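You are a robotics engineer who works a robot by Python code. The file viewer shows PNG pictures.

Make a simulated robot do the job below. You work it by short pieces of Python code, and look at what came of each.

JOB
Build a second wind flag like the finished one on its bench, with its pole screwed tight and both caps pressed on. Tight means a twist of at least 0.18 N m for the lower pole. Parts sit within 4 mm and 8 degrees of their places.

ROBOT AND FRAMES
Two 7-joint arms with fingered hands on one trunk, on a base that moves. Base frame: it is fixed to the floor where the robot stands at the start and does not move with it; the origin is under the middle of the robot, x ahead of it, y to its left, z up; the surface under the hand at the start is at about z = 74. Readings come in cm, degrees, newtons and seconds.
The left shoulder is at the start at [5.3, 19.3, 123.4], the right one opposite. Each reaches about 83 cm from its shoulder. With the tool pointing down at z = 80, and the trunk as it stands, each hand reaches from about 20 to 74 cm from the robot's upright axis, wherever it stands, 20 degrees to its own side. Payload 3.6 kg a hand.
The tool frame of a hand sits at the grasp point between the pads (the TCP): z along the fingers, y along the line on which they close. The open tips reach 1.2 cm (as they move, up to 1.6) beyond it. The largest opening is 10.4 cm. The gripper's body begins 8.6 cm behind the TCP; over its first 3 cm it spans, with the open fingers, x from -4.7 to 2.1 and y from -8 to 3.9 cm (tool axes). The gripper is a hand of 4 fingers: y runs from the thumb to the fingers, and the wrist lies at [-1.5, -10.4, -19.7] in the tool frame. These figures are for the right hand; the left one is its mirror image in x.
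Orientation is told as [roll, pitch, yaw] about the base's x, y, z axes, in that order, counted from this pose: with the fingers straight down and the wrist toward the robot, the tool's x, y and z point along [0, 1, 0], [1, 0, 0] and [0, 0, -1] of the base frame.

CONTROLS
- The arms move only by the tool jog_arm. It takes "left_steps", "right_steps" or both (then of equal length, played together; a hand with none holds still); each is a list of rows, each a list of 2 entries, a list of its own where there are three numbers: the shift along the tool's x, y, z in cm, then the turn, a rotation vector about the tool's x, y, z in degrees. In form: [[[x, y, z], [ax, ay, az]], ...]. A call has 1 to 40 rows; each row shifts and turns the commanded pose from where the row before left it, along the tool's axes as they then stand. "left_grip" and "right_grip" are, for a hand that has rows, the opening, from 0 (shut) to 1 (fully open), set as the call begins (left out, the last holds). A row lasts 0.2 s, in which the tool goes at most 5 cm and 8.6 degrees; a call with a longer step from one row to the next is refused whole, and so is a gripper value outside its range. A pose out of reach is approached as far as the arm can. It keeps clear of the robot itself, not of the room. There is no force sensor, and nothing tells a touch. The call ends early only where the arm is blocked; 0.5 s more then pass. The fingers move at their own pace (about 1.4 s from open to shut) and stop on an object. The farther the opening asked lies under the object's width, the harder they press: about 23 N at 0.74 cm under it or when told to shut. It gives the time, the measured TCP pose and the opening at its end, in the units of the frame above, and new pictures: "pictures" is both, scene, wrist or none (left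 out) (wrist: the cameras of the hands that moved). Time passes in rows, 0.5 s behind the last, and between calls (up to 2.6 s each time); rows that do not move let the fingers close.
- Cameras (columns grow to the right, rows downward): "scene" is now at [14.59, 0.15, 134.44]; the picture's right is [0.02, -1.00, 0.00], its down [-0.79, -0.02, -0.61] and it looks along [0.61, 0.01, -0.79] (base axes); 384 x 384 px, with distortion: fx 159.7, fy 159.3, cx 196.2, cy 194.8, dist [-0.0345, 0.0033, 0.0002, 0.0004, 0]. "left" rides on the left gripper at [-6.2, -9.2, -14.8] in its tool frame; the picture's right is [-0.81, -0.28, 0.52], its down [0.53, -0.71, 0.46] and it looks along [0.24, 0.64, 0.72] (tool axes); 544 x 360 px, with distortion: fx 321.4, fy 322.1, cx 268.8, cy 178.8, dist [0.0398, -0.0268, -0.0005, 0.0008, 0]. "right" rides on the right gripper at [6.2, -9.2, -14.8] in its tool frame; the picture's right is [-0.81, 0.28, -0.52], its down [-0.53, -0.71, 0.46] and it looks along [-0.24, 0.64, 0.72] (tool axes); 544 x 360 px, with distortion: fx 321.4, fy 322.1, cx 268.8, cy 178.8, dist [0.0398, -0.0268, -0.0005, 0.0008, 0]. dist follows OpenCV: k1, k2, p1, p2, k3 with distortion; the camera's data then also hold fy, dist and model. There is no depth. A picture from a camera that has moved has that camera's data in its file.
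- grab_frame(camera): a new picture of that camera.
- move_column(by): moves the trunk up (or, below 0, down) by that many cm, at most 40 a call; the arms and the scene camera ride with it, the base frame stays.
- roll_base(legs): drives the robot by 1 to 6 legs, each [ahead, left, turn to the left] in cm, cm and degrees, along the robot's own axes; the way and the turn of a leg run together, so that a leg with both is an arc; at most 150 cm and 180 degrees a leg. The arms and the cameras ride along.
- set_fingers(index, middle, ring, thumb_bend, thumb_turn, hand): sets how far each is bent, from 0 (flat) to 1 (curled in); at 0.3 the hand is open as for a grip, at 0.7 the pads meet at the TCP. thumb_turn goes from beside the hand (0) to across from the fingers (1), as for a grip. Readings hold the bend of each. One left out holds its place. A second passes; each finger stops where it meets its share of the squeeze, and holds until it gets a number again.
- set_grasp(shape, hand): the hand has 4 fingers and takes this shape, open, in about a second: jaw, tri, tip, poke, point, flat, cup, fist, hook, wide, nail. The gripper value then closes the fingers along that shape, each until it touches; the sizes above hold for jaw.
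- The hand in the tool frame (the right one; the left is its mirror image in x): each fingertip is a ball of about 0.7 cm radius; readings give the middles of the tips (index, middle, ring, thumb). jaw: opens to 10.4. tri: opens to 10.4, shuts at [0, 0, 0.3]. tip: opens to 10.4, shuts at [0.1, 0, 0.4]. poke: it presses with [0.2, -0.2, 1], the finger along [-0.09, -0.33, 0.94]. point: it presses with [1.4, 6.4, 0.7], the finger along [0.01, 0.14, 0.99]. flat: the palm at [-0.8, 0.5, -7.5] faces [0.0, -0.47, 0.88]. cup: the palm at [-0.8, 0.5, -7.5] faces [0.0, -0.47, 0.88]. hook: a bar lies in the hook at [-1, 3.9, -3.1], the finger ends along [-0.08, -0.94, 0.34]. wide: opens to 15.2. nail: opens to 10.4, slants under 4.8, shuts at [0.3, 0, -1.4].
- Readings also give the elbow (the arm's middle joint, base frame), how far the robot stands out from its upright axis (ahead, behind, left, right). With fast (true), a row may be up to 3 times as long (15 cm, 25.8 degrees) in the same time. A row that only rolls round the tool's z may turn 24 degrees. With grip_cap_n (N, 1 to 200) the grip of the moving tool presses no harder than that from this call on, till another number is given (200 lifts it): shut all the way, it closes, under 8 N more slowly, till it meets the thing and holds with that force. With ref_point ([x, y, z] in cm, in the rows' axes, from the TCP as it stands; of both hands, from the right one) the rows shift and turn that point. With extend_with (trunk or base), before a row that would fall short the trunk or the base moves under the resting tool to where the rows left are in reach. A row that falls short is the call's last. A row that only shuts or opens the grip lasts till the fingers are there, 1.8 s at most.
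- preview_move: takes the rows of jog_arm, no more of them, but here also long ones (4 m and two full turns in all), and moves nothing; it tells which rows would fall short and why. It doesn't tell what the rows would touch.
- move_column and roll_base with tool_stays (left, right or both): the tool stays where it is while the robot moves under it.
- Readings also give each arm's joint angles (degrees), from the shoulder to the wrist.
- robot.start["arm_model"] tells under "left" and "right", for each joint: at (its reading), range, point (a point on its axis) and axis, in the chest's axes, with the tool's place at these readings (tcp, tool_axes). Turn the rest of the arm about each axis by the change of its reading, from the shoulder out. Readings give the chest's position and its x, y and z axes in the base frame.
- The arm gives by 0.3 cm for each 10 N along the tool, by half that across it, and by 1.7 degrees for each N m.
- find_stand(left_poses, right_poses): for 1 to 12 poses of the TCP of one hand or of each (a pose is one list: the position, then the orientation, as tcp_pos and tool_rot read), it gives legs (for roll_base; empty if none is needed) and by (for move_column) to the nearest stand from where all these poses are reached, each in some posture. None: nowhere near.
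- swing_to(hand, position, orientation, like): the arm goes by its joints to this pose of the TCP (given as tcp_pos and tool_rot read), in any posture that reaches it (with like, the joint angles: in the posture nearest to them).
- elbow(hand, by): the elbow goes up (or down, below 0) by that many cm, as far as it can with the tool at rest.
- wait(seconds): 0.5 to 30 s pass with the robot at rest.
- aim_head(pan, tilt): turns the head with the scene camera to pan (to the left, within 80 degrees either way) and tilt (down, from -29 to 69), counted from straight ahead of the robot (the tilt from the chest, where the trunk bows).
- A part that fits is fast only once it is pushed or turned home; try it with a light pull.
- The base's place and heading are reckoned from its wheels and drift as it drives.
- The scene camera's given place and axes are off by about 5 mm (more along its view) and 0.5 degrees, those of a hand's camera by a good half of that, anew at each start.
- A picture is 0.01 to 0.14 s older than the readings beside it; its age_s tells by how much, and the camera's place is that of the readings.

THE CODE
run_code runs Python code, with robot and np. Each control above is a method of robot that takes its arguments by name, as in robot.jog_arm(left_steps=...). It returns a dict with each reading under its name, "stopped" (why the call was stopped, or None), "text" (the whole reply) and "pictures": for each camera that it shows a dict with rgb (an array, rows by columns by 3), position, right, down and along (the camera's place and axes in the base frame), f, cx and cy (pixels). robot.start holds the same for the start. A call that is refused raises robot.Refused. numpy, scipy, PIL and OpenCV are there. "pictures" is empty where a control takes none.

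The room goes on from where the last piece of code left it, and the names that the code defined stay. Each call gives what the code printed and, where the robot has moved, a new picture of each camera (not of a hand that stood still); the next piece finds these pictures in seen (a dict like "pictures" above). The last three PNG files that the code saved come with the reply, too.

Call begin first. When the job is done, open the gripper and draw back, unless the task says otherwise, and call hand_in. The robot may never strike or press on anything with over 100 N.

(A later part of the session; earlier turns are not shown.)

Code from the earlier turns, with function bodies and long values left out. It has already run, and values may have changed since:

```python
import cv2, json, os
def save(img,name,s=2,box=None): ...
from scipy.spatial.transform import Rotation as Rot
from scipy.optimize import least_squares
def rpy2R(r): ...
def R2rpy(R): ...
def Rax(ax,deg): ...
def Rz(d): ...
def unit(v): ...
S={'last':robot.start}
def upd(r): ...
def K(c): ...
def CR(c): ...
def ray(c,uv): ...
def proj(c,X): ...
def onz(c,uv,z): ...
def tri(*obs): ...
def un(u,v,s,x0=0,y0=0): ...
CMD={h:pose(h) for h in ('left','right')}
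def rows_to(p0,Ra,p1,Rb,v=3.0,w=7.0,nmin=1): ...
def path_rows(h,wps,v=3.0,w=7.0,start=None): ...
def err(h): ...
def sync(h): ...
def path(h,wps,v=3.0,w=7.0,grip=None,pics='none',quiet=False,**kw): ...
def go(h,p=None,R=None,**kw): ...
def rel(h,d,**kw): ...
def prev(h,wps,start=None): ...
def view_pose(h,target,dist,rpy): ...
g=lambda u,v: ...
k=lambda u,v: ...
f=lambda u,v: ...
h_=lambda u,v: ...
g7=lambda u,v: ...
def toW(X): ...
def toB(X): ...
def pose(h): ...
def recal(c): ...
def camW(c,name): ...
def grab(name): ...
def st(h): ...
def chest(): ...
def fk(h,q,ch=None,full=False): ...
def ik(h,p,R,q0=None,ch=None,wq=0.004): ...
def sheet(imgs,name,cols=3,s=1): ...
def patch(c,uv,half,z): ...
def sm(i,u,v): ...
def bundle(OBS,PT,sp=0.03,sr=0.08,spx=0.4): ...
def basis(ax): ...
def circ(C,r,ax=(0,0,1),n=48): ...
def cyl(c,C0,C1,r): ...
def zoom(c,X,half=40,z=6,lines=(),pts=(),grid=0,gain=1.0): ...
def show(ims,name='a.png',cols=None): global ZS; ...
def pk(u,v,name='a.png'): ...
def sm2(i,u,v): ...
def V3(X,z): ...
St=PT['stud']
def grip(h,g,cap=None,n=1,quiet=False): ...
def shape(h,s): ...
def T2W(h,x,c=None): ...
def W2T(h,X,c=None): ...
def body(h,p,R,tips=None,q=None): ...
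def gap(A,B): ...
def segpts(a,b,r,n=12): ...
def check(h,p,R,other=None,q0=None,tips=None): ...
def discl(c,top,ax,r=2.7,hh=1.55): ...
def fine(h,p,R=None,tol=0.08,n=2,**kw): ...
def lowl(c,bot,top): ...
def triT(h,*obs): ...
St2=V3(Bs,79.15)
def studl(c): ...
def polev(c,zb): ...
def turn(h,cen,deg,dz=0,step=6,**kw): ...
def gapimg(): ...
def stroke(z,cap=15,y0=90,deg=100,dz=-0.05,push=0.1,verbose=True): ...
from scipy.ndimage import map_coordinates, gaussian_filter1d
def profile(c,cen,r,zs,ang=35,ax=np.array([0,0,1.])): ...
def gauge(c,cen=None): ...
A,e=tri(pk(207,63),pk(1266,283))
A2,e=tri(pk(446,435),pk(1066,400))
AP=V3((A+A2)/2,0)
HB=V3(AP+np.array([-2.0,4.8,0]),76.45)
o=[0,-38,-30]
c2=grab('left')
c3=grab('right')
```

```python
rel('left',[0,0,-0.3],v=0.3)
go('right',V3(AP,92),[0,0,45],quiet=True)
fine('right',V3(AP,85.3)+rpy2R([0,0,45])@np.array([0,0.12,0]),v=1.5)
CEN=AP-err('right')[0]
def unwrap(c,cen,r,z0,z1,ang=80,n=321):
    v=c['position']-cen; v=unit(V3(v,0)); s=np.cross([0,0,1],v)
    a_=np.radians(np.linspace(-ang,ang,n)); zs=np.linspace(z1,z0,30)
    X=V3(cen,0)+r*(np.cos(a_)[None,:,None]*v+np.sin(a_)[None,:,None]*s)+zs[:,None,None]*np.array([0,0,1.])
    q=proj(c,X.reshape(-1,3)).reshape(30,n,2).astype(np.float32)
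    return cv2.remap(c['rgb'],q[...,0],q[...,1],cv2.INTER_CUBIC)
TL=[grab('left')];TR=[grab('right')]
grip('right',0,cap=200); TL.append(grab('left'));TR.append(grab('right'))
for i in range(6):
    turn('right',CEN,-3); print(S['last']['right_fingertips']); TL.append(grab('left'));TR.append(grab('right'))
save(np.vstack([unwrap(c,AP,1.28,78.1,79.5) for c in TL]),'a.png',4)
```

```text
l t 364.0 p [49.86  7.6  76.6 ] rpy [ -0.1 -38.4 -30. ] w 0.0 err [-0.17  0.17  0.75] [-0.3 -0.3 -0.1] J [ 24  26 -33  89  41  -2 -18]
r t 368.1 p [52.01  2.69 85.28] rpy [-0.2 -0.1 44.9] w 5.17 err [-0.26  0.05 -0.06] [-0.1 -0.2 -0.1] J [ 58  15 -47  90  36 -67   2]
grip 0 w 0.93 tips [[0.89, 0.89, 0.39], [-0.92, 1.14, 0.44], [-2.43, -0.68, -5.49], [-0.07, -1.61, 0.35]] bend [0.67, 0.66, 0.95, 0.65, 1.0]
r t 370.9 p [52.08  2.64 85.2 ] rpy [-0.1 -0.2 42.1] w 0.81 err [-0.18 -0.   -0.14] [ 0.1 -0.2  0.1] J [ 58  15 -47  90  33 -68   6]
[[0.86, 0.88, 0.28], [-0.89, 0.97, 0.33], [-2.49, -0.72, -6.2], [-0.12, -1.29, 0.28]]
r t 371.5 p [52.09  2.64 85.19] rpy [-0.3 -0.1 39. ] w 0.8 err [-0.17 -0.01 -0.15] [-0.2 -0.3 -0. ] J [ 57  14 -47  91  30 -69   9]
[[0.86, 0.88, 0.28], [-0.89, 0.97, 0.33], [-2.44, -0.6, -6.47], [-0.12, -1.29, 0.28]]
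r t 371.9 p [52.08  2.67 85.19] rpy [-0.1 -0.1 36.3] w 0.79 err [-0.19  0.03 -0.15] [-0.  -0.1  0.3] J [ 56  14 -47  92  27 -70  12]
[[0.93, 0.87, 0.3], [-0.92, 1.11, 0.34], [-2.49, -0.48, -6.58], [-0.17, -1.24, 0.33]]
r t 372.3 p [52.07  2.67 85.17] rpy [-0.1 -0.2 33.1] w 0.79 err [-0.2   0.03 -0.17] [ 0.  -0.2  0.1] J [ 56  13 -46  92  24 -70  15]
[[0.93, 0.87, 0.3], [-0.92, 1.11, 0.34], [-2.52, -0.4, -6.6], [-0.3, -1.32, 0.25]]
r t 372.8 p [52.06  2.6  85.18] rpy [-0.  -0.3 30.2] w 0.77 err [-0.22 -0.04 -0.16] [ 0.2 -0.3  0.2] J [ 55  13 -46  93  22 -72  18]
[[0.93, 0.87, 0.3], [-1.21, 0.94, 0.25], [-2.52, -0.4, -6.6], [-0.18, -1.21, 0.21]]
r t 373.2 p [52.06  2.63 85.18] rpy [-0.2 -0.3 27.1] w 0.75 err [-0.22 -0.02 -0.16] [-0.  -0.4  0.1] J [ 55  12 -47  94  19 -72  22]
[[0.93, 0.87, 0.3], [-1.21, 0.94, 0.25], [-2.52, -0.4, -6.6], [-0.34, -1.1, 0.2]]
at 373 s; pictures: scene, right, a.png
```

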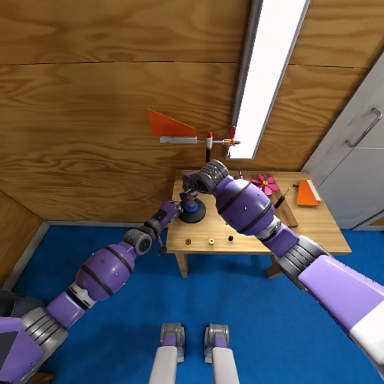

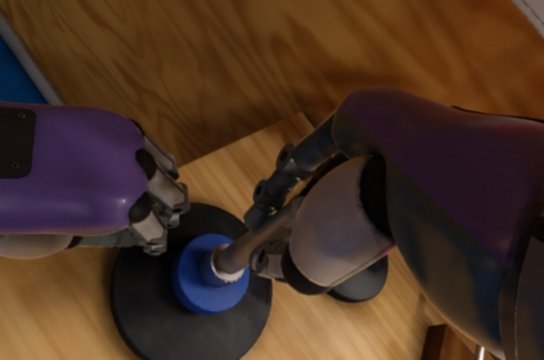

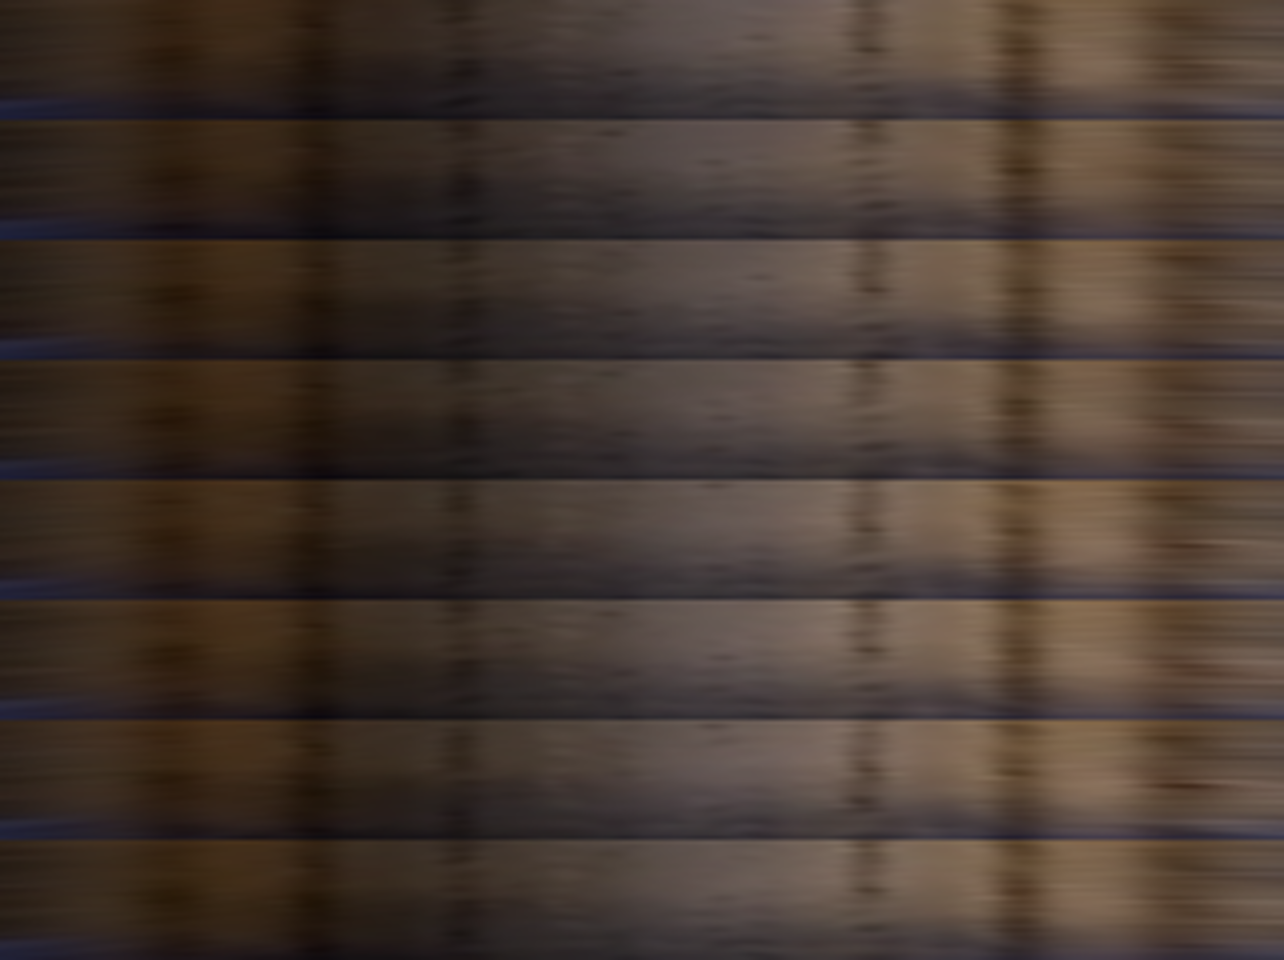

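```python
for i in range(5):
    turn('right',CEN,-3); print(S['last']['right_fingertips']); TL.append(grab('left'));TR.append(grab('right'))
ca=grab('right'); cla=grab('left')
grip('right',0.4); robot.wait(seconds=1); cb=grab('right'); clb=grab('left'); st('right'); TL.append(clb)
save(np.vstack([unwrap(c,AP,1.28,78.1,79.5) for c in TL[6:]]),'a.png',3)
def flow(ca,cb,mask):
    g0=cv2.GaussianBlur(cv2.cvtColor(ca['rgb'],cv2.COLOR_RGB2GRAY),(0,0),0.8);g1=cv2.GaussianBlur(cv2.cvtColor(cb['rgb'],cv2.COLOR_RGB2GRAY),(0,0),0.8)
    p0=cv2.goodFeaturesToTrack(g0,300,0.01,6,mask=mask)
    p1,s_,e_=cv2.calcOpticalFlowPyrLK(g0,g1,p0,None,winSize=(21,21),maxLevel=2)
    ok=s_[:,0]==1; return p0[ok,0],p1[ok,0]
m=np.full((360,544),255,np.uint8); m[60:,235:]=0
p0,p1=flow(ca,cb,m); im=cv2.resize(ca['rgb'],None,fx=2,fy=2)
for u,v in zip(p0,p1): cv2.line(im,tuple(map(int,u*2)),tuple(map(int,(u+(v-u)*10)*2)),(0,255,0),1); cv2.circle(im,tuple(map(int,u*2)),1,(255,0,0),-1)
save(im,'b.png',1)
```

```text
r t 373.7 p [52.08  2.64 85.18] rpy [-0.1 -0.3 24.3] w 0.72 err [-0.2  -0.01 -0.16] [ 0.  -0.3  0.3] J [ 55  12 -47  94  17 -74  25]
[[0.93, 0.87, 0.3], [-1.21, 0.94, 0.25], [-2.52, -0.4, -6.6], [-0.41, -1.17, 0.23]]
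r t 374.2 p [52.07  2.66 85.18] rpy [-0.2 -0.4 21.4] w 0.72 err [-0.22  0.01 -0.16] [-0.  -0.4  0.4] J [ 54  11 -47  94  14 -75  28]
[[0.93, 0.87, 0.3], [-1.21, 0.94, 0.25], [-2.52, -0.4, -6.6], [-0.41, -1.17, 0.23]]
r t 374.8 p [52.07  2.67 85.19] rpy [-0.  -0.1 18.3] w 0.7 err [-0.22  0.03 -0.15] [ 0.  -0.1  0.3] J [ 54  10 -46  94  12 -76  30]
[[0.93, 0.87, 0.3], [-1.21, 0.94, 0.25], [-2.52, -0.4, -6.6], [-0.41, -1.17, 0.23]]
r t 375.5 p [52.08  2.45 85.27] rpy [-0.2 -0.4 15.2] w 0.55 err [-0.22 -0.19 -0.07] [-0.1 -0.4  0.2] J [ 53   9 -46  94   9 -78  33]
[[1.1, 0.9, 0.42], [-0.91, 0.94, 0.31], [-2.52, -0.4, -6.6], [-0.3, -1.16, 0.12]]
r t 376.0 p [52.19  2.62 85.31] rpy [ 0.  -0.1 12.4] w 0.52 err [-0.11 -0.03 -0.03] [ 0.  -0.1  0.4] J [ 53   8 -46  94   7 -79  36]
[[1.11, 0.7, 0.29], [-0.98, 0.99, 0.37], [-2.52, -0.4, -6.6], [-0.15, -1.37, 0.31]]
grip 0.4 w 4.27 tips [[0.96, 2.86, 0.37], [-0.84, 2.76, 0.4], [-2.5, -0.67, -5.48], [-0.06, -2.84, 0.32]] bend [0.54, 0.54, 0.95, 0.53, 1.0]
r t 377.6 p [52.22  2.65 85.3 ] rpy [ 0.2 -0.1 12.1] w 4.27 err [-0.08  0.01 -0.04] [ 0.2 -0.1  0.1] J [ 53   8 -46  94   7 -79  36]
at 379 s; pictures: scene, right, a.png, b.png
```

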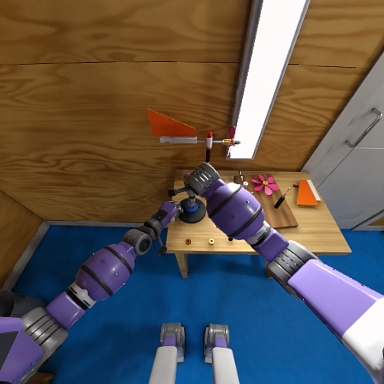

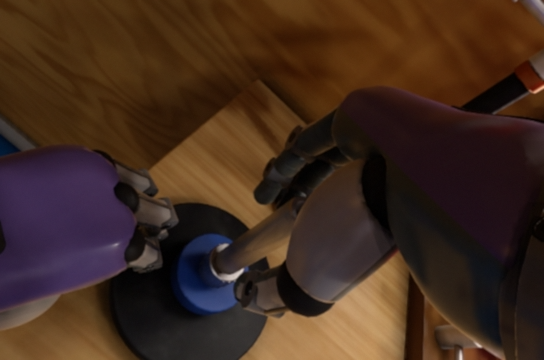

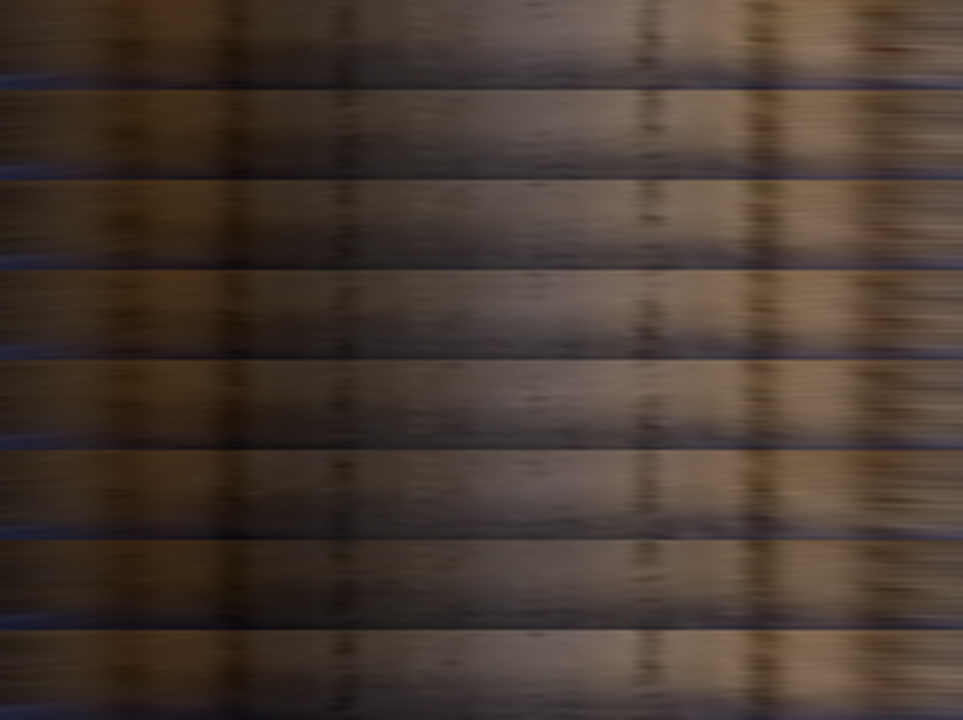

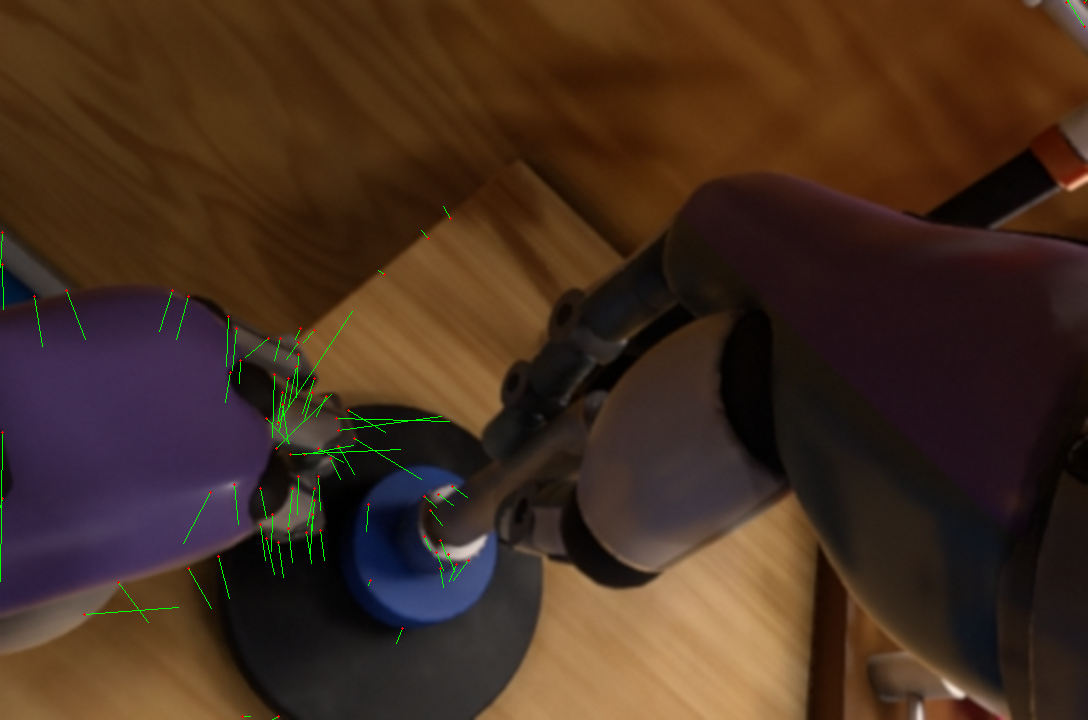

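```python
def rays_all(c,uv):
    p=cv2.undistortPoints(uv.reshape(-1,1,2).astype(float),K(c),np.array(c['dist'],float))[:,0]
    return np.c_[p,np.ones(len(p))]@CR(c).T
WALLX=76.5
def depth_pts(c,uv):
    d=rays_all(c,uv); o=c['position']; t=np.full(len(d),1e9)
    with np.errstate(all='ignore'):
        tw=(WALLX-o[0])/d[:,0]; t=np.where(tw>0,tw,t)
        tf=(0-o[2])/d[:,2]; t=np.where((tf>0)&(tf<t),tf,t)
        tt=(74-o[2])/d[:,2]; X=o+d*tt[:,None]; ok=(tt>0)&(X[:,0]>33.5)&(X[:,0]<75)&(X[:,1]<12)&(X[:,1]>-60); t=np.where(ok,tt,t)
    return o+d*np.minimum(t,500)[:,None]
def hp(c):
    g=np.log(c['rgb'].astype(np.float32).sum(2)+20); return cv2.GaussianBlur(g,(0,0),1.0)-cv2.GaussianBlur(g,(0,0),5)
def align(ca,cb,mask,cen):
    A=hp(ca);Bm=hp(cb); vv,uu=np.nonzero(mask[::2,::2]); uv=np.c_[uu,vv]*2.
    X=depth_pts(ca,uv); a=A[(uv[:,1]).astype(int),uv[:,0].astype(int)]; uv0=proj(ca,X)
    from scipy.ndimage import spline_filter
    Bs=spline_filter(Bm,3)
    def f(x):
        E=Rot.from_rotvec(np.radians(x[3:])).as_matrix(); Y=(X-cen-x[:3])@E+cen
        q=proj(ca,Y)-uv0+uv
        return map_coordinates(Bs,[q[:,1],q[:,0]],order=3,prefilter=False,mode='nearest')-a
    s=least_squares(f,np.zeros(6),loss='soft_l1',f_scale=0.01,diff_step=None,x_scale=0.1)
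    return s.x,np.std(s.fun),np.std(a)
m=np.zeros((360,544),np.uint8)
cv2.fillPoly(m,[np.array([(20,8),(500,8),(480,70),(330,70),(250,170),(190,185),(120,125),(20,95)]),np.array([(285,325),(390,290),(395,352),(280,352)]),np.array([(10,345),(100,310),(110,352),(10,352)])],1)
print(align(ca,cb,m,pose('right')[0]))
print(align(TR[0],TR[1],m,pose('right')[0]))
```

```text
(array([ 0.05,  0.02, -0.02,  0.23,  0.05, -0.36]), np.float64(0.017647850073559918), np.float32(0.051618423))
(array([ 0.03,  0.01, -0.01,  0.09, -0.12,  0.05]), np.float64(0.04634647000623737), np.float32(0.096056215))
at 379 s; pictures: none, as the robot has not moved
```

```python
def frame(x=None,y=None,z=None):
    if x is None: z=unit(z); y=unit(np.array(y)-z*(np.array(y)@z)); x=np.cross(y,z)
    elif y is None: z=unit(z); x=unit(np.array(x)-z*(np.array(x)@z)); y=np.cross(z,x)
    else: x=unit(x); y=unit(np.array(y)-x*(np.array(y)@x)); z=np.cross(x,y)
    return np.array([x,y,z]).T
def hd(a): return np.array([np.cos(np.radians(a)),np.sin(np.radians(a)),0])
q=None
for a_ in(90,75,60,45,30,15):
    q=check('right',V3(AP,86),frame(x=[0,0,1],z=hd(a_)),q0=q)
```

```text
r [52.03  2.63 86.  ] q [ 35 -12  16  66  82 -63 -16] e0.01 other3.7 table6.0 {'model': np.float64(10.2), 'wall': np.float64(17.8), 'base': np.float64(5.2)}
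r [52.03  2.63 86.  ] q [ 26 -21  19  77  80 -52 -19] e0.00 other3.1 table6.0 {'model': np.float64(11.0), 'wall': np.float64(18.9), 'base': np.float64(5.3)}
r [52.03  2.63 86.  ] q [ 18 -21   7  82  94 -30 -29] e0.00 other2.7 table6.0 {'model': np.float64(12.1), 'wall': np.float64(19.5), 'base': np.float64(5.4)}
r [52.03  2.63 86.  ] q [ 13 -21  -3  82 150 -15 -82] e0.03 other2.5 table6.0 {'model': np.float64(12.6), 'wall': np.float64(19.8), 'base': np.float64(5.4)}
r [52.03  2.63 86.  ] q [ 12 -21  -2  83 162 -15 -94] e5.79 other1.3 table6.1 {'model': np.float64(13.0), 'wall': np.float64(20.4), 'base': np.float64(5.4)}
r [52.03  2.63 86.  ] q [ 12 -21   1  85 162 -17 -94] e12.38 other-3.3 table6.0 {'model': np.float64(13.5), 'wall': np.float64(21.0), 'base': np.float64(5.4)}
at 379 s; pictures: none, as the robot has not moved
```

```python
Rs=frame(x=[0,0,1],z=hd(95))
wps=[(V3(AP,94),None),(V3(AP,96)+[0,-9,0],[0,0,50]),(V3(AP,96)-hd(95)*9,Rs),(V3(AP,86)-hd(95)*7,Rs),(V3(AP,86),Rs),(V3(AP,86),frame(x=[0,0,1],z=hd(65)))]
r=prev('right',wps)
```

```text
every row is in reach
right fingertips at the last pose, as now bent (base frame): [[51.8, 25.4, 86.9], [51.8, 25.4, 85.1], [47.5, 20.1, 83.5], [46.1, 26.1, 85.9]]
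at 379 s; pictures: scene
```

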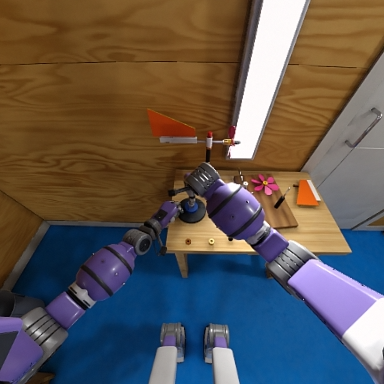

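```python
path('right',wps[:3],v=2.0,w=6)
path('right',[(V3(AP,86)-hd(95)*5,Rs)],v=1.5)
c2=grab('left');c3=grab('right')
def polev(c,zb=77.85): return lowl(c,V3(AP,zb),V3(AP,zb+10.75))
show([zoom(cc,V3(AP,84),120,3,gain=1.3,lines=polev(cc),pts=[T2W('right',t) for t in S['last']['right_fingertips']]) for cc in(c2,c3)])
```

```text
r t 384.9 p [52.64 -6.35 96.07] rpy [90.   0.1  4.9] w 4.28 err [-0.18 -0.02  0.07] [-0.   0.1 -0.1] J [ 35  14  -3  82 101 -57   6]
r t 386.8 p [52.18 -2.29 85.88] rpy [90.1  0.   5. ] w 4.28 err [-0.29  0.05 -0.12] [ 0.1  0.  -0. ] J [ 38   9  -8  60 111 -57 -18]
at 387 s; pictures: scene, right, a.png
```

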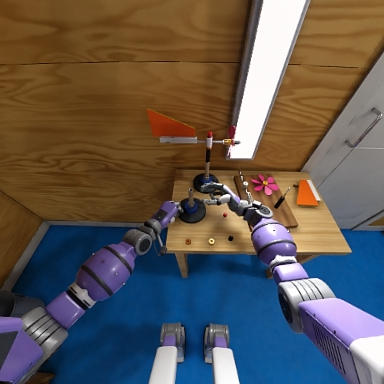

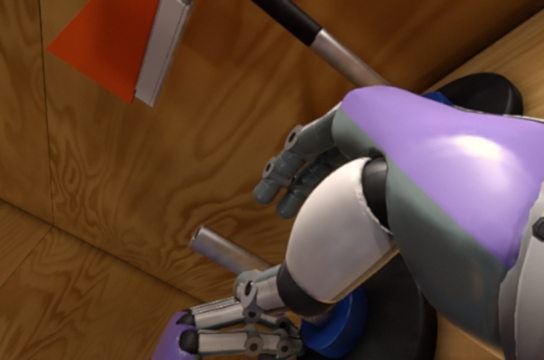

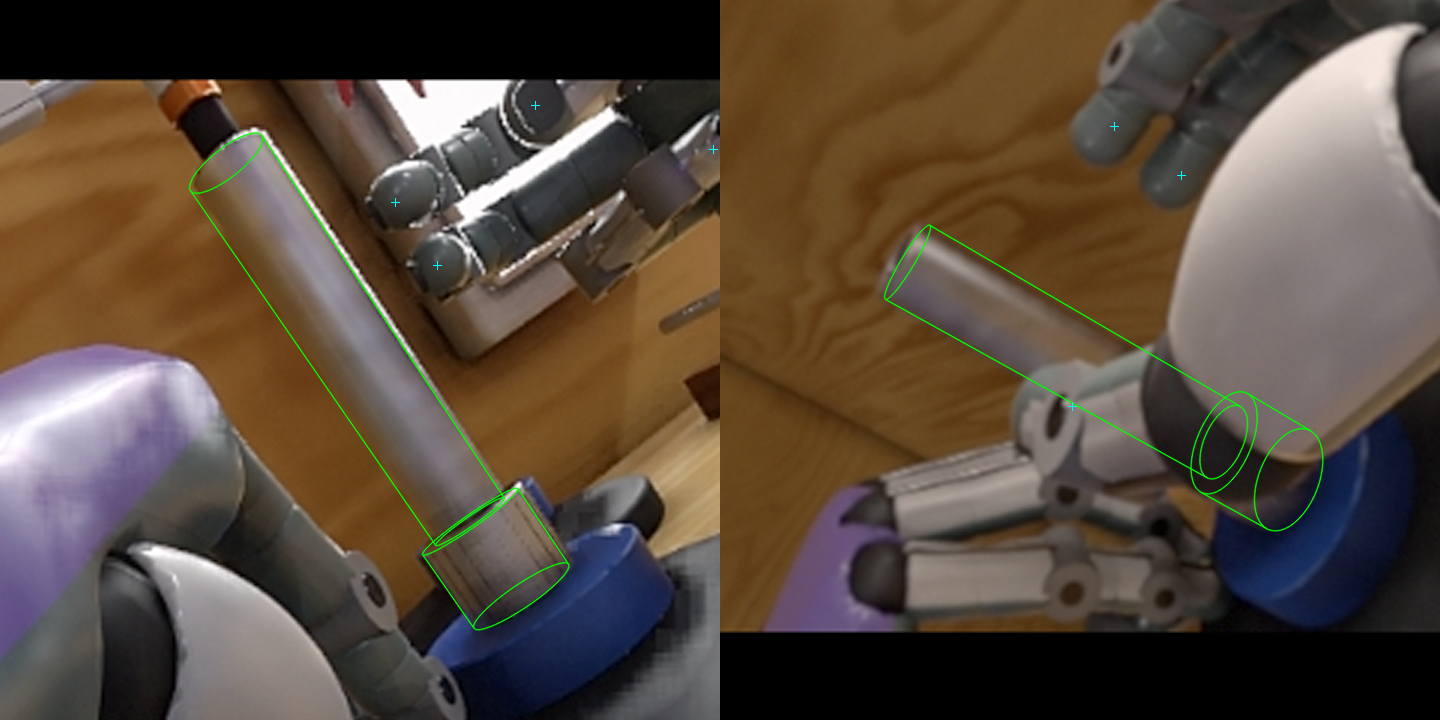

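```python
fine('right',V3(AP,86)-Rs@np.array([0,0,0.1]),v=1.0)
CEN=AP-err('right')[0]
TL=[grab('left')];TR=[grab('right')]
grip('right',0,cap=200); st('right'); TL.append(grab('left'));TR.append(grab('right'))
for i in range(6):
    turn('right',CEN,-3); print(S['last']['right_fingertips']); TL.append(grab('left'));TR.append(grab('right'))
save(np.vstack([unwrap(c,AP,1.28,78.1,79.5) for c in TL]),'a.png',3)
```

```text
r t 388.8 p [52.03  2.44 85.96] rpy [90.   0.   4.9] w 4.28 err [-0.12 -0.05 -0.03] [-0.  -0.  -0.1] J [ 37   4 -10  61 108 -52 -18]
grip 0 w 0.92 tips [[0.91, 1.31, 0.53], [-0.81, 1.31, 0.45], [-2.47, -0.69, -6.03], [-0.04, -1.22, 0.28]] bend [0.64, 0.65, 0.99, 0.66, 1.0]
r t 390.7 p [52.1   2.58 85.92] rpy [90.   0.   4.9] w 0.92 err [-0.05  0.1  -0.07] [-0.  -0.  -0.1] J [ 38   4 -10  61 108 -52 -18]
r t 391.3 p [52.1   2.54 85.9 ] rpy [89.7  0.1  2. ] w 0.93 err [-0.04  0.06 -0.09] [-0.3  0.1  0. ] J [ 35   4 -10  64 107 -49 -17]
[[1.07, 1.27, 0.48], [-0.81, 1.31, 0.45], [-2.49, -0.63, -6.43], [0.11, -1.14, 0.34]]
r t 391.9 p [52.07  2.58 85.89] rpy [90.1  0.2 -1.1] w 0.94 err [-0.06  0.1  -0.1 ] [ 0.1  0.2 -0.1] J [ 33   3  -9  67 107 -46 -17]
[[1.07, 1.27, 0.48], [-0.81, 1.31, 0.45], [-2.46, -0.43, -6.59], [0.11, -1.14, 0.34]]
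r t 392.4 p [52.06  2.64 85.87] rpy [90.1  0.1 -4.1] w 0.94 err [-0.06  0.15 -0.12] [ 0.1  0.1 -0.1] J [ 31   3 -10  69 108 -42 -18]
[[1.07, 1.27, 0.48], [-0.81, 1.31, 0.45], [-2.46, -0.43, -6.59], [0.13, -1.25, 0.24]]
r t 393.0 p [52.    2.74 85.91] rpy [90.   0.1 -7. ] w 0.94 err [-0.11  0.25 -0.08] [ 0.   0.1 -0. ] J [ 29   2  -9  72 107 -39 -18]
[[1.07, 1.27, 0.48], [-0.92, 1.24, 0.44], [-2.46, -0.43, -6.59], [0.13, -1.25, 0.24]]
r t 393.6 p [52.19  2.8  86.01] rpy [ 89.9   0.1 -10.2] w 0.95 err [0.1  0.31 0.02] [-0.1  0.1 -0.2] J [ 27   0  -9  74 106 -36 -18]
[[0.97, 1.25, 0.4], [-0.92, 1.24, 0.44], [-2.46, -0.43, -6.59], [0.11, -1.14, 0.21]]
r t 394.1 p [52.18  2.82 86.02] rpy [ 89.9   0.2 -13. ] w 0.95 err [0.09 0.33 0.03] [-0.1  0.2  0. ] J [ 25   0 -10  76 107 -32 -19]
[[0.97, 1.25, 0.4], [-0.92, 1.24, 0.44], [-2.46, -0.43, -6.59], [0.11, -1.14, 0.21]]
at 394 s; pictures: scene, right, a.png
```

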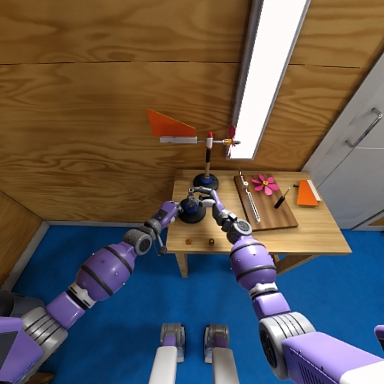

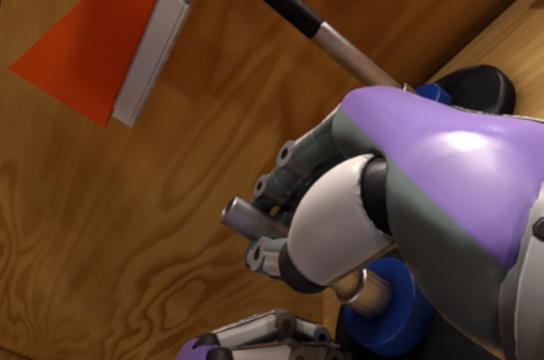

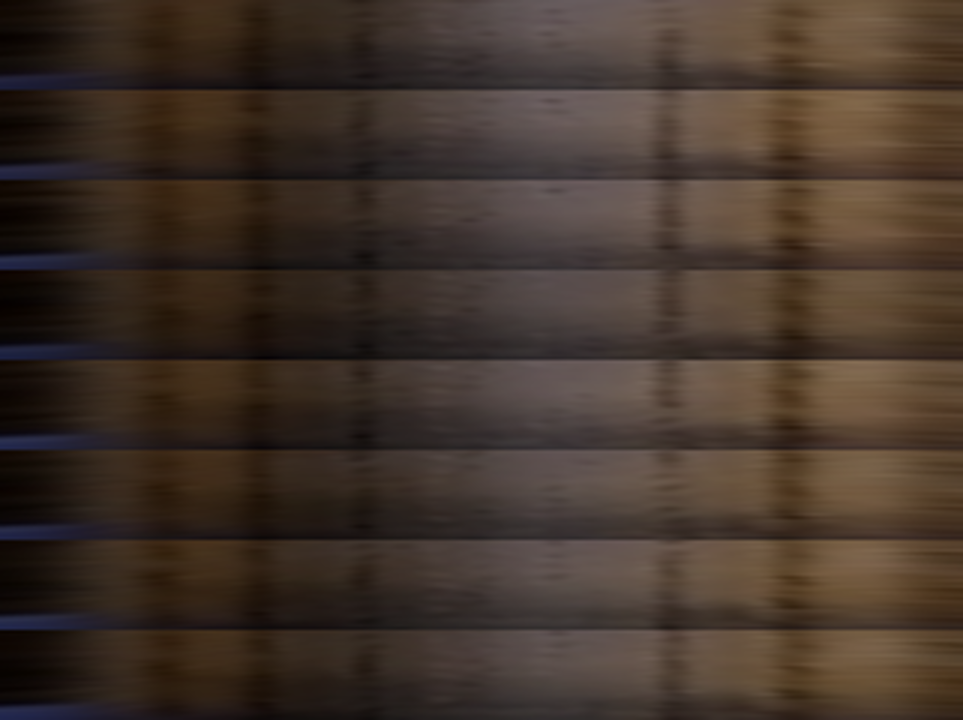

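```python
ca=grab('right'); grip('right',0.4); robot.wait(seconds=1); cb=grab('right'); st('right')
m=np.zeros((360,544),np.uint8)
cv2.fillPoly(m,[np.array([(8,110),(130,140),(205,10),(255,10),(320,75),(250,170),(200,210),(220,290),(160,350),(8,350)]),np.array([(340,8),(440,8),(400,55)]),np.array([(525,20),(540,20),(540,110),(525,110)])],1)
print(align(ca,cb,m,pose('right')[0]))
print(align(TR[0],TR[1],m,pose('right')[0]))
```

```text
grip 0.4 w 4.26 tips [[0.9, 2.78, 0.41], [-0.95, 2.85, 0.4], [-2.55, -0.68, -5.62], [0.03, -2.9, 0.28]] bend [0.54, 0.54, 0.95, 0.53, 1.0]
r t 395.6 p [52.    2.53 85.97] rpy [ 89.9   0.1 -13.1] w 4.26 err [-0.09  0.04 -0.02] [-0.1  0.1 -0.1] J [ 25   0  -9  76 107 -32 -19]
(array([-0.09, -0.28,  0.02,  0.08, -0.1 , -0.14]), np.float64(0.005474068357376715), np.float32(0.037013106))
(array([ 0.04,  0.08, -0.03, -0.02, -0.01, -0.02]), np.float64(0.007276523151453982), np.float32(0.050078724))
at 397 s; pictures: scene, right
```

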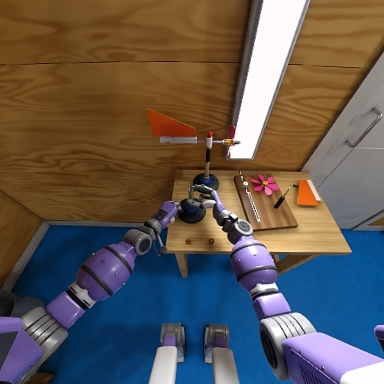

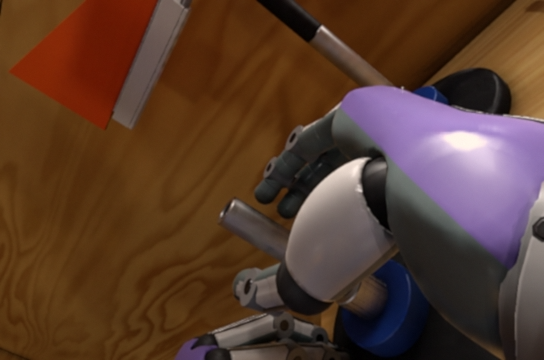

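```python
grip('right',0,cap=200); st('right')
for i in range(8):
    rel('right',[0,0,-0.2],v=0.2); print(S['last']['right_fingertips'])
c1=grab('right'); upd(robot.wait(seconds=3)); st('right'); c2=grab('right')
grip('right',0.4); c3=grab('right'); st('right')
print(align(c1,c2,m,pose('right')[0])); print(align(c2,c3,m,pose('right')[0]))
```

```text
grip 0 w 1.42 tips [[0.9, 1.35, 0.45], [-0.83, 1.38, 0.29], [-2.55, -0.67, -5.82], [0.04, -1.17, 0.24]] bend [0.65, 0.65, 0.97, 0.65, 1.0]
r t 398.5 p [52.05  2.61 86.1 ] rpy [ 89.8   0.1 -13. ] w 1.42 err [-0.03  0.12  0.11] [-0.2  0.1  0. ] J [ 25   0 -10  76 107 -32 -19]
r t 399.2 p [52.06  2.65 86.06] rpy [ 90.1   0.  -13.1] w 1.28 err [-0.03  0.16  0.27] [ 0.1 -0.  -0.1] J [ 26   0  -9  76 107 -33 -20]
[[0.9, 1.35, 0.45], [-0.83, 1.38, 0.29], [-2.55, -0.59, -6.37], [0.04, -1.17, 0.24]]
r t 399.7 p [52.04  2.79 85.81] rpy [ 90.2  -0.3 -13. ] w 1.28 err [-0.05  0.3   0.22] [ 0.1 -0.3  0. ] J [ 26  -1  -9  75 108 -33 -21]
[[0.9, 1.35, 0.45], [-0.83, 1.38, 0.29], [-2.54, -0.46, -6.43], [0.1, -1.13, 0.29]]
r t 400.2 p [52.06  2.65 85.87] rpy [ 90.3  -0.3 -13. ] w 1.28 err [-0.03  0.16  0.48] [ 0.2 -0.4  0. ] J [ 26  -1  -8  75 108 -33 -21]
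[[0.9, 1.35, 0.45], [-0.83, 1.38, 0.29], [-2.45, -0.46, -6.6], [0.1, -1.13, 0.29]]
r t 400.6 p [52.19  2.85 85.7 ] rpy [ 90.3  -0.4 -12.9] w 1.28 err [0.1  0.36 0.51] [ 0.2 -0.5  0.1] J [ 26  -1  -8  74 108 -34 -22]
[[0.89, 1.3, 0.39], [-0.83, 1.38, 0.29], [-2.45, -0.46, -6.6], [0.16, -1.01, 0.18]]
r t 401.0 p [52.17  2.86 85.66] rpy [ 90.3  -0.5 -12.9] w 1.29 err [0.08 0.37 0.67] [ 0.2 -0.6  0.1] J [ 26  -1  -8  74 108 -34 -22]
[[0.89, 1.3, 0.39], [-0.83, 1.38, 0.29], [-2.45, -0.46, -6.6], [0.16, -1.01, 0.18]]
r t 401.5 p [52.06  3.02 85.31] rpy [ 90.4  -0.5 -12.9] w 1.28 err [-0.03  0.53  0.52] [ 0.3 -0.6  0.1] J [ 26  -2  -8  73 109 -34 -23]
[[0.89, 1.3, 0.39], [-0.99, 1.39, 0.34], [-2.45, -0.46, -6.6], [0.38, -1.15, 0.17]]
r t 402.2 p [52.12  2.96 85.35] rpy [ 90.4  -0.6 -12.9] w 1.21 err [0.03 0.47 0.76] [ 0.3 -0.7  0.1] J [ 26  -2  -8  73 109 -35 -24]
[[0.89, 1.3, 0.39], [-0.93, 1.34, 0.28], [-2.45, -0.46, -6.6], [0.29, -1.04, 0.21]]
r t 402.8 p [52.14  3.21 85.09] rpy [ 90.5  -0.4 -12.6] w 1.13 err [0.05 0.72 0.7 ] [ 0.4 -0.5  0.4] J [ 26  -2  -7  72 109 -35 -24]
[[0.89, 1.23, 0.41], [-0.97, 1.2, 0.33], [-2.45, -0.46, -6.6], [0.13, -0.88, 0.08]]
r t 405.8 p [52.07  3.07 84.83] rpy [ 90.3  -0.2 -12.6] w 0.94 err [-0.02  0.58  0.44] [ 0.2 -0.3  0.4] J [ 26  -2  -7  72 109 -35 -24]
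grip 0.4 w 4.27 tips [[0.8, 2.77, 0.37], [-0.94, 2.8, 0.35], [-2.46, -0.68, -5.61], [0.01, -2.83, 0.28]] bend [0.54, 0.54, 0.95, 0.53, 1.0]
r t 407.3 p [52.15  2.46 84.25] rpy [ 90.    0.1 -13. ] w 4.27 err [ 0.06 -0.03 -0.14] [ 0.   0.1 -0. ] J [ 26  -2  -7  72 109 -35 -25]
(array([ 0.02, -0.07, -0.13, -0.03,  0.2 , -0.03]), np.float64(0.013627123647527125), np.float32(0.04151702))
(array([-0.11, -0.63, -0.48, -0.38,  0.29, -0.4 ]), np.float64(0.030395787793650497), np.float32(0.042129233))
at 407 s; pictures: scene, right
```

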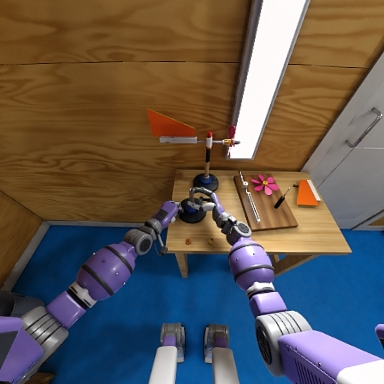

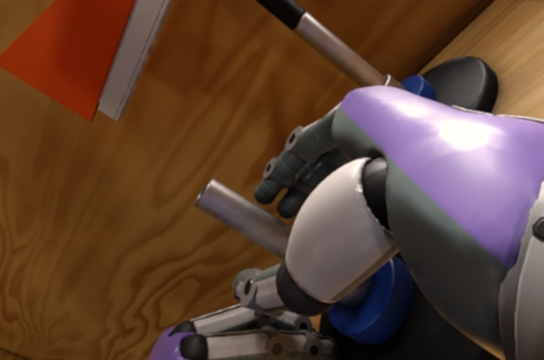

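```python
def knurl(c):
    u=unwrap(c,AP,1.28,78.5,79.5).astype(float).sum(2).mean(0); u=np.log(u); u=gaussian_filter1d(u,2)-gaussian_filter1d(u,12)
    a_=np.linspace(-80,80,321); w_=np.abs(a_)<62
    return round(float(np.degrees(np.angle(np.sum(-u[w_]*np.exp(1j*np.radians(a_[w_])*20))))/20),2)
TL=[grab('left')]; print(knurl(TL[-1]))
for it in range(2):
    go('right',V3(CEN,85.5)-frame(x=[0,0,1],z=hd(100))@np.array([0,0,-0.4]),frame(x=[0,0,1],z=hd(100)),quiet=True,w=5)
    grip('right',0,cap=200,n=3); st('right')
    turn('right',CEN,-32,step=8); print(S['last']['right_fingertips']); TL.append(grab('left')); print(knurl(TL[-1]))
    ca=grab('right'); grip('right',0.4,quiet=True); cb=grab('right'); print(align(ca,cb,m,pose('right')[0])); TL.append(grab('left')); print(knurl(TL[-1]))
save(np.vstack([unwrap(c,AP,1.28,78.1,79.5) for c in TL]),'a.png',3)
```

```text
-2.77
grip 0 w 0.43 tips [[0.74, 0.7, 0.32], [-0.92, 0.46, 0.21], [-2.46, -0.56, -6.45], [0.04, -0.54, 0.1]] bend [0.7, 0.71, 1.0, 0.68, 1.0]
r t 411.6 p [51.7   3.55 85.58] rpy [90.2  0.1 10. ] w 0.43 err [-0.38  0.48  0.08] [ 0.2  0.1 -0. ] J [ 42   4 -13  54 111 -57 -20]
r t 412.8 p [52.29  3.79 85.44] rpy [ 89.8   0.1 -21.4] w 0.14 err [-0.01  0.74 -0.06] [-0.1  0.2  0.6] J [ 22  -5  -9  78 111 -24 -28]
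[[0.94, 0.65, 0.4], [-0.61, 0.34, 0.17], [-2.52, -0.42, -6.62], [0.23, -0.26, 0.0]]
-2.22
(array([-0.15, -0.8 ,  0.01,  0.12, -0.05, -0.53]), np.float64(0.011826111635141865), np.float32(0.043718044))
-1.8
grip 0 w 0.36 tips [[0.85, 0.66, 0.34], [-0.88, 0.26, 0.19], [-2.48, -0.66, -6.08], [0.03, -0.48, 0.1]] bend [0.7, 0.72, 0.99, 0.69, 1.0]
r t 418.8 p [51.74  3.47 85.59] rpy [90.3 -0.1 10.2] w 0.36 err [-0.34  0.4   0.09] [ 0.3 -0.   0.2] J [ 43   8 -20  54 119 -54 -23]
r t 420.3 p [52.3   3.86 85.39] rpy [ 89.9  -0.2 -21.6] w 0.13 err [ 0.01  0.81 -0.11] [-0.2 -0.1  0.4] J [ 22  -3 -12  77 118 -21 -32]
[[0.89, 0.76, 0.47], [-0.73, 0.2, 0.26], [-2.56, -0.43, -6.54], [0.37, -0.22, 0.01]]
5.39
(array([-0.11, -0.94,  0.02,  0.02, -0.07, -0.57]), np.float64(0.014477007202090232), np.float32(0.0438743))
4.43
at 422 s; pictures: scene, right, a.png
```

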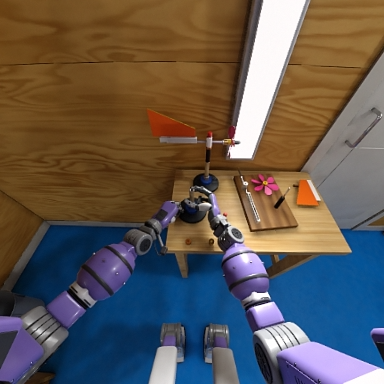

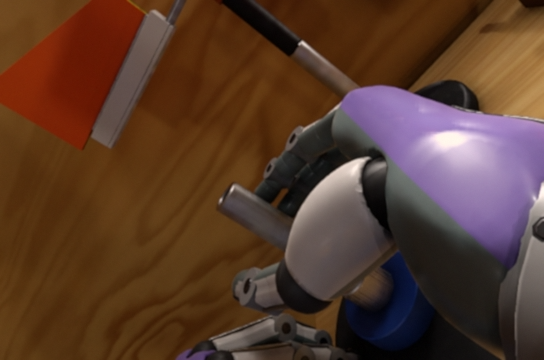

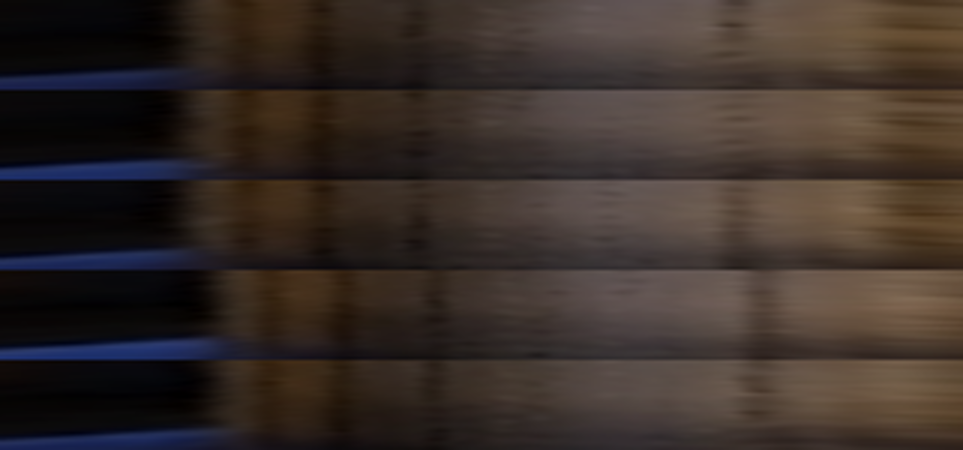

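```python
R_=CMD['right'][1]
rel('right',-R_[:,2]*5,v=1.5)
c2=grab('left');c3=grab('right'); st('left')
show([zoom(cc,V3(AP,84),120,3,gain=1.3,lines=polev(cc)) for cc in(c2,c3)])
```

```text
r t 423.5 p [50.24 -1.49 85.49] rpy [ 89.9  -0.4 -22.2] w 4.21 err [-0.19  0.09 -0.01] [-0.2 -0.3 -0.2] J [ 18   3 -10  84 119 -23 -28]
l t 423.5 p [50.03  7.35 76.52] rpy [ -0.3 -38.6 -29.8] w 0.0 err [-0.01 -0.08  0.67] [-0.5 -0.4  0. ] J [ 24  26 -34  88  41  -1 -18]
at 423 s; pictures: scene, right, a.png
```

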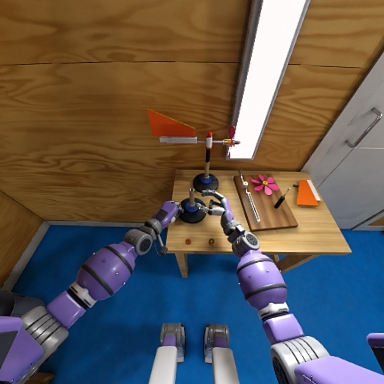

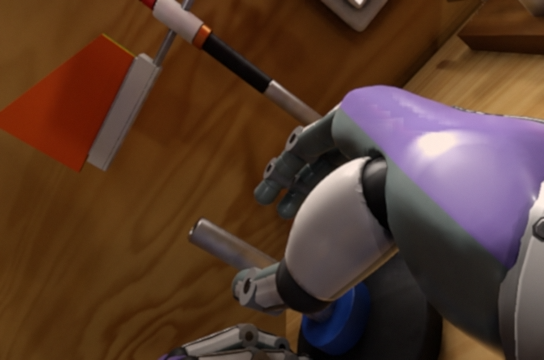

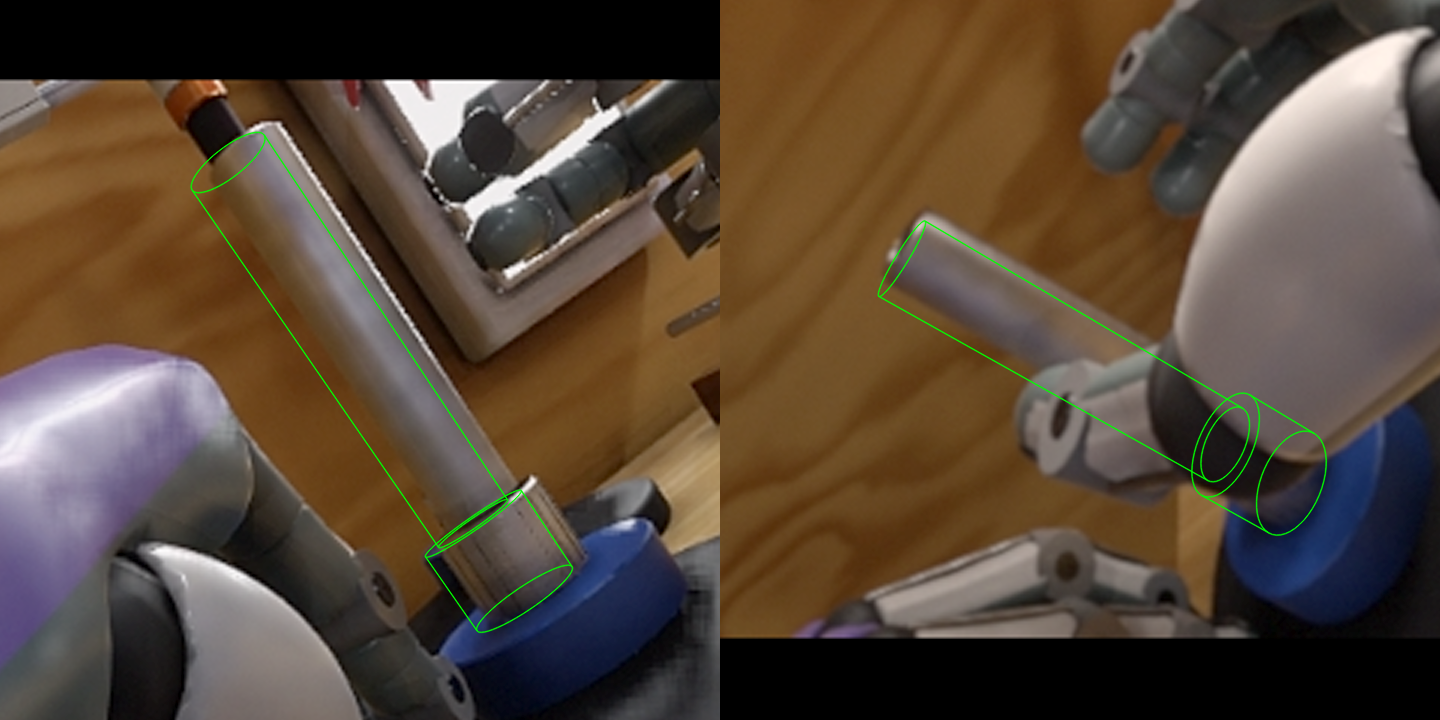

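```python
A,e=tri(pk(243,152),pk(905,250)); print(A,e)
A2,e=tri(pk(487,512),pk(1233,441)); print(A2,e)
AP=V3(A,0)
path('right',[(V3(AP,96)-R_[:,2]*8,None),(V3(AP,96)+[0,-8,0],[0,0,50]),(V3(AP,94),[0,0,50])],v=2,w=6)
c3=grab('right'); c2=grab('left')
show([zoom(c3,V3(AP,88),50,5,lines=polev(c3)),zoom(c2,V3(AP,79),50,5,lines=polev(c2))])
```

```text
[51.92  2.29 88.63] [0.04 0.04]
[51.85  2.29 79.87] [0. 0.]
r t 430.5 p [51.94  2.58 93.99] rpy [ 0.2 -0.3 49.7] w 4.21 err [ 0.02  0.29 -0.01] [ 0.4 -0.  -0.3] J [ 70  20 -52  97  48 -74   6]
at 431 s; pictures: scene, right, a.png
```

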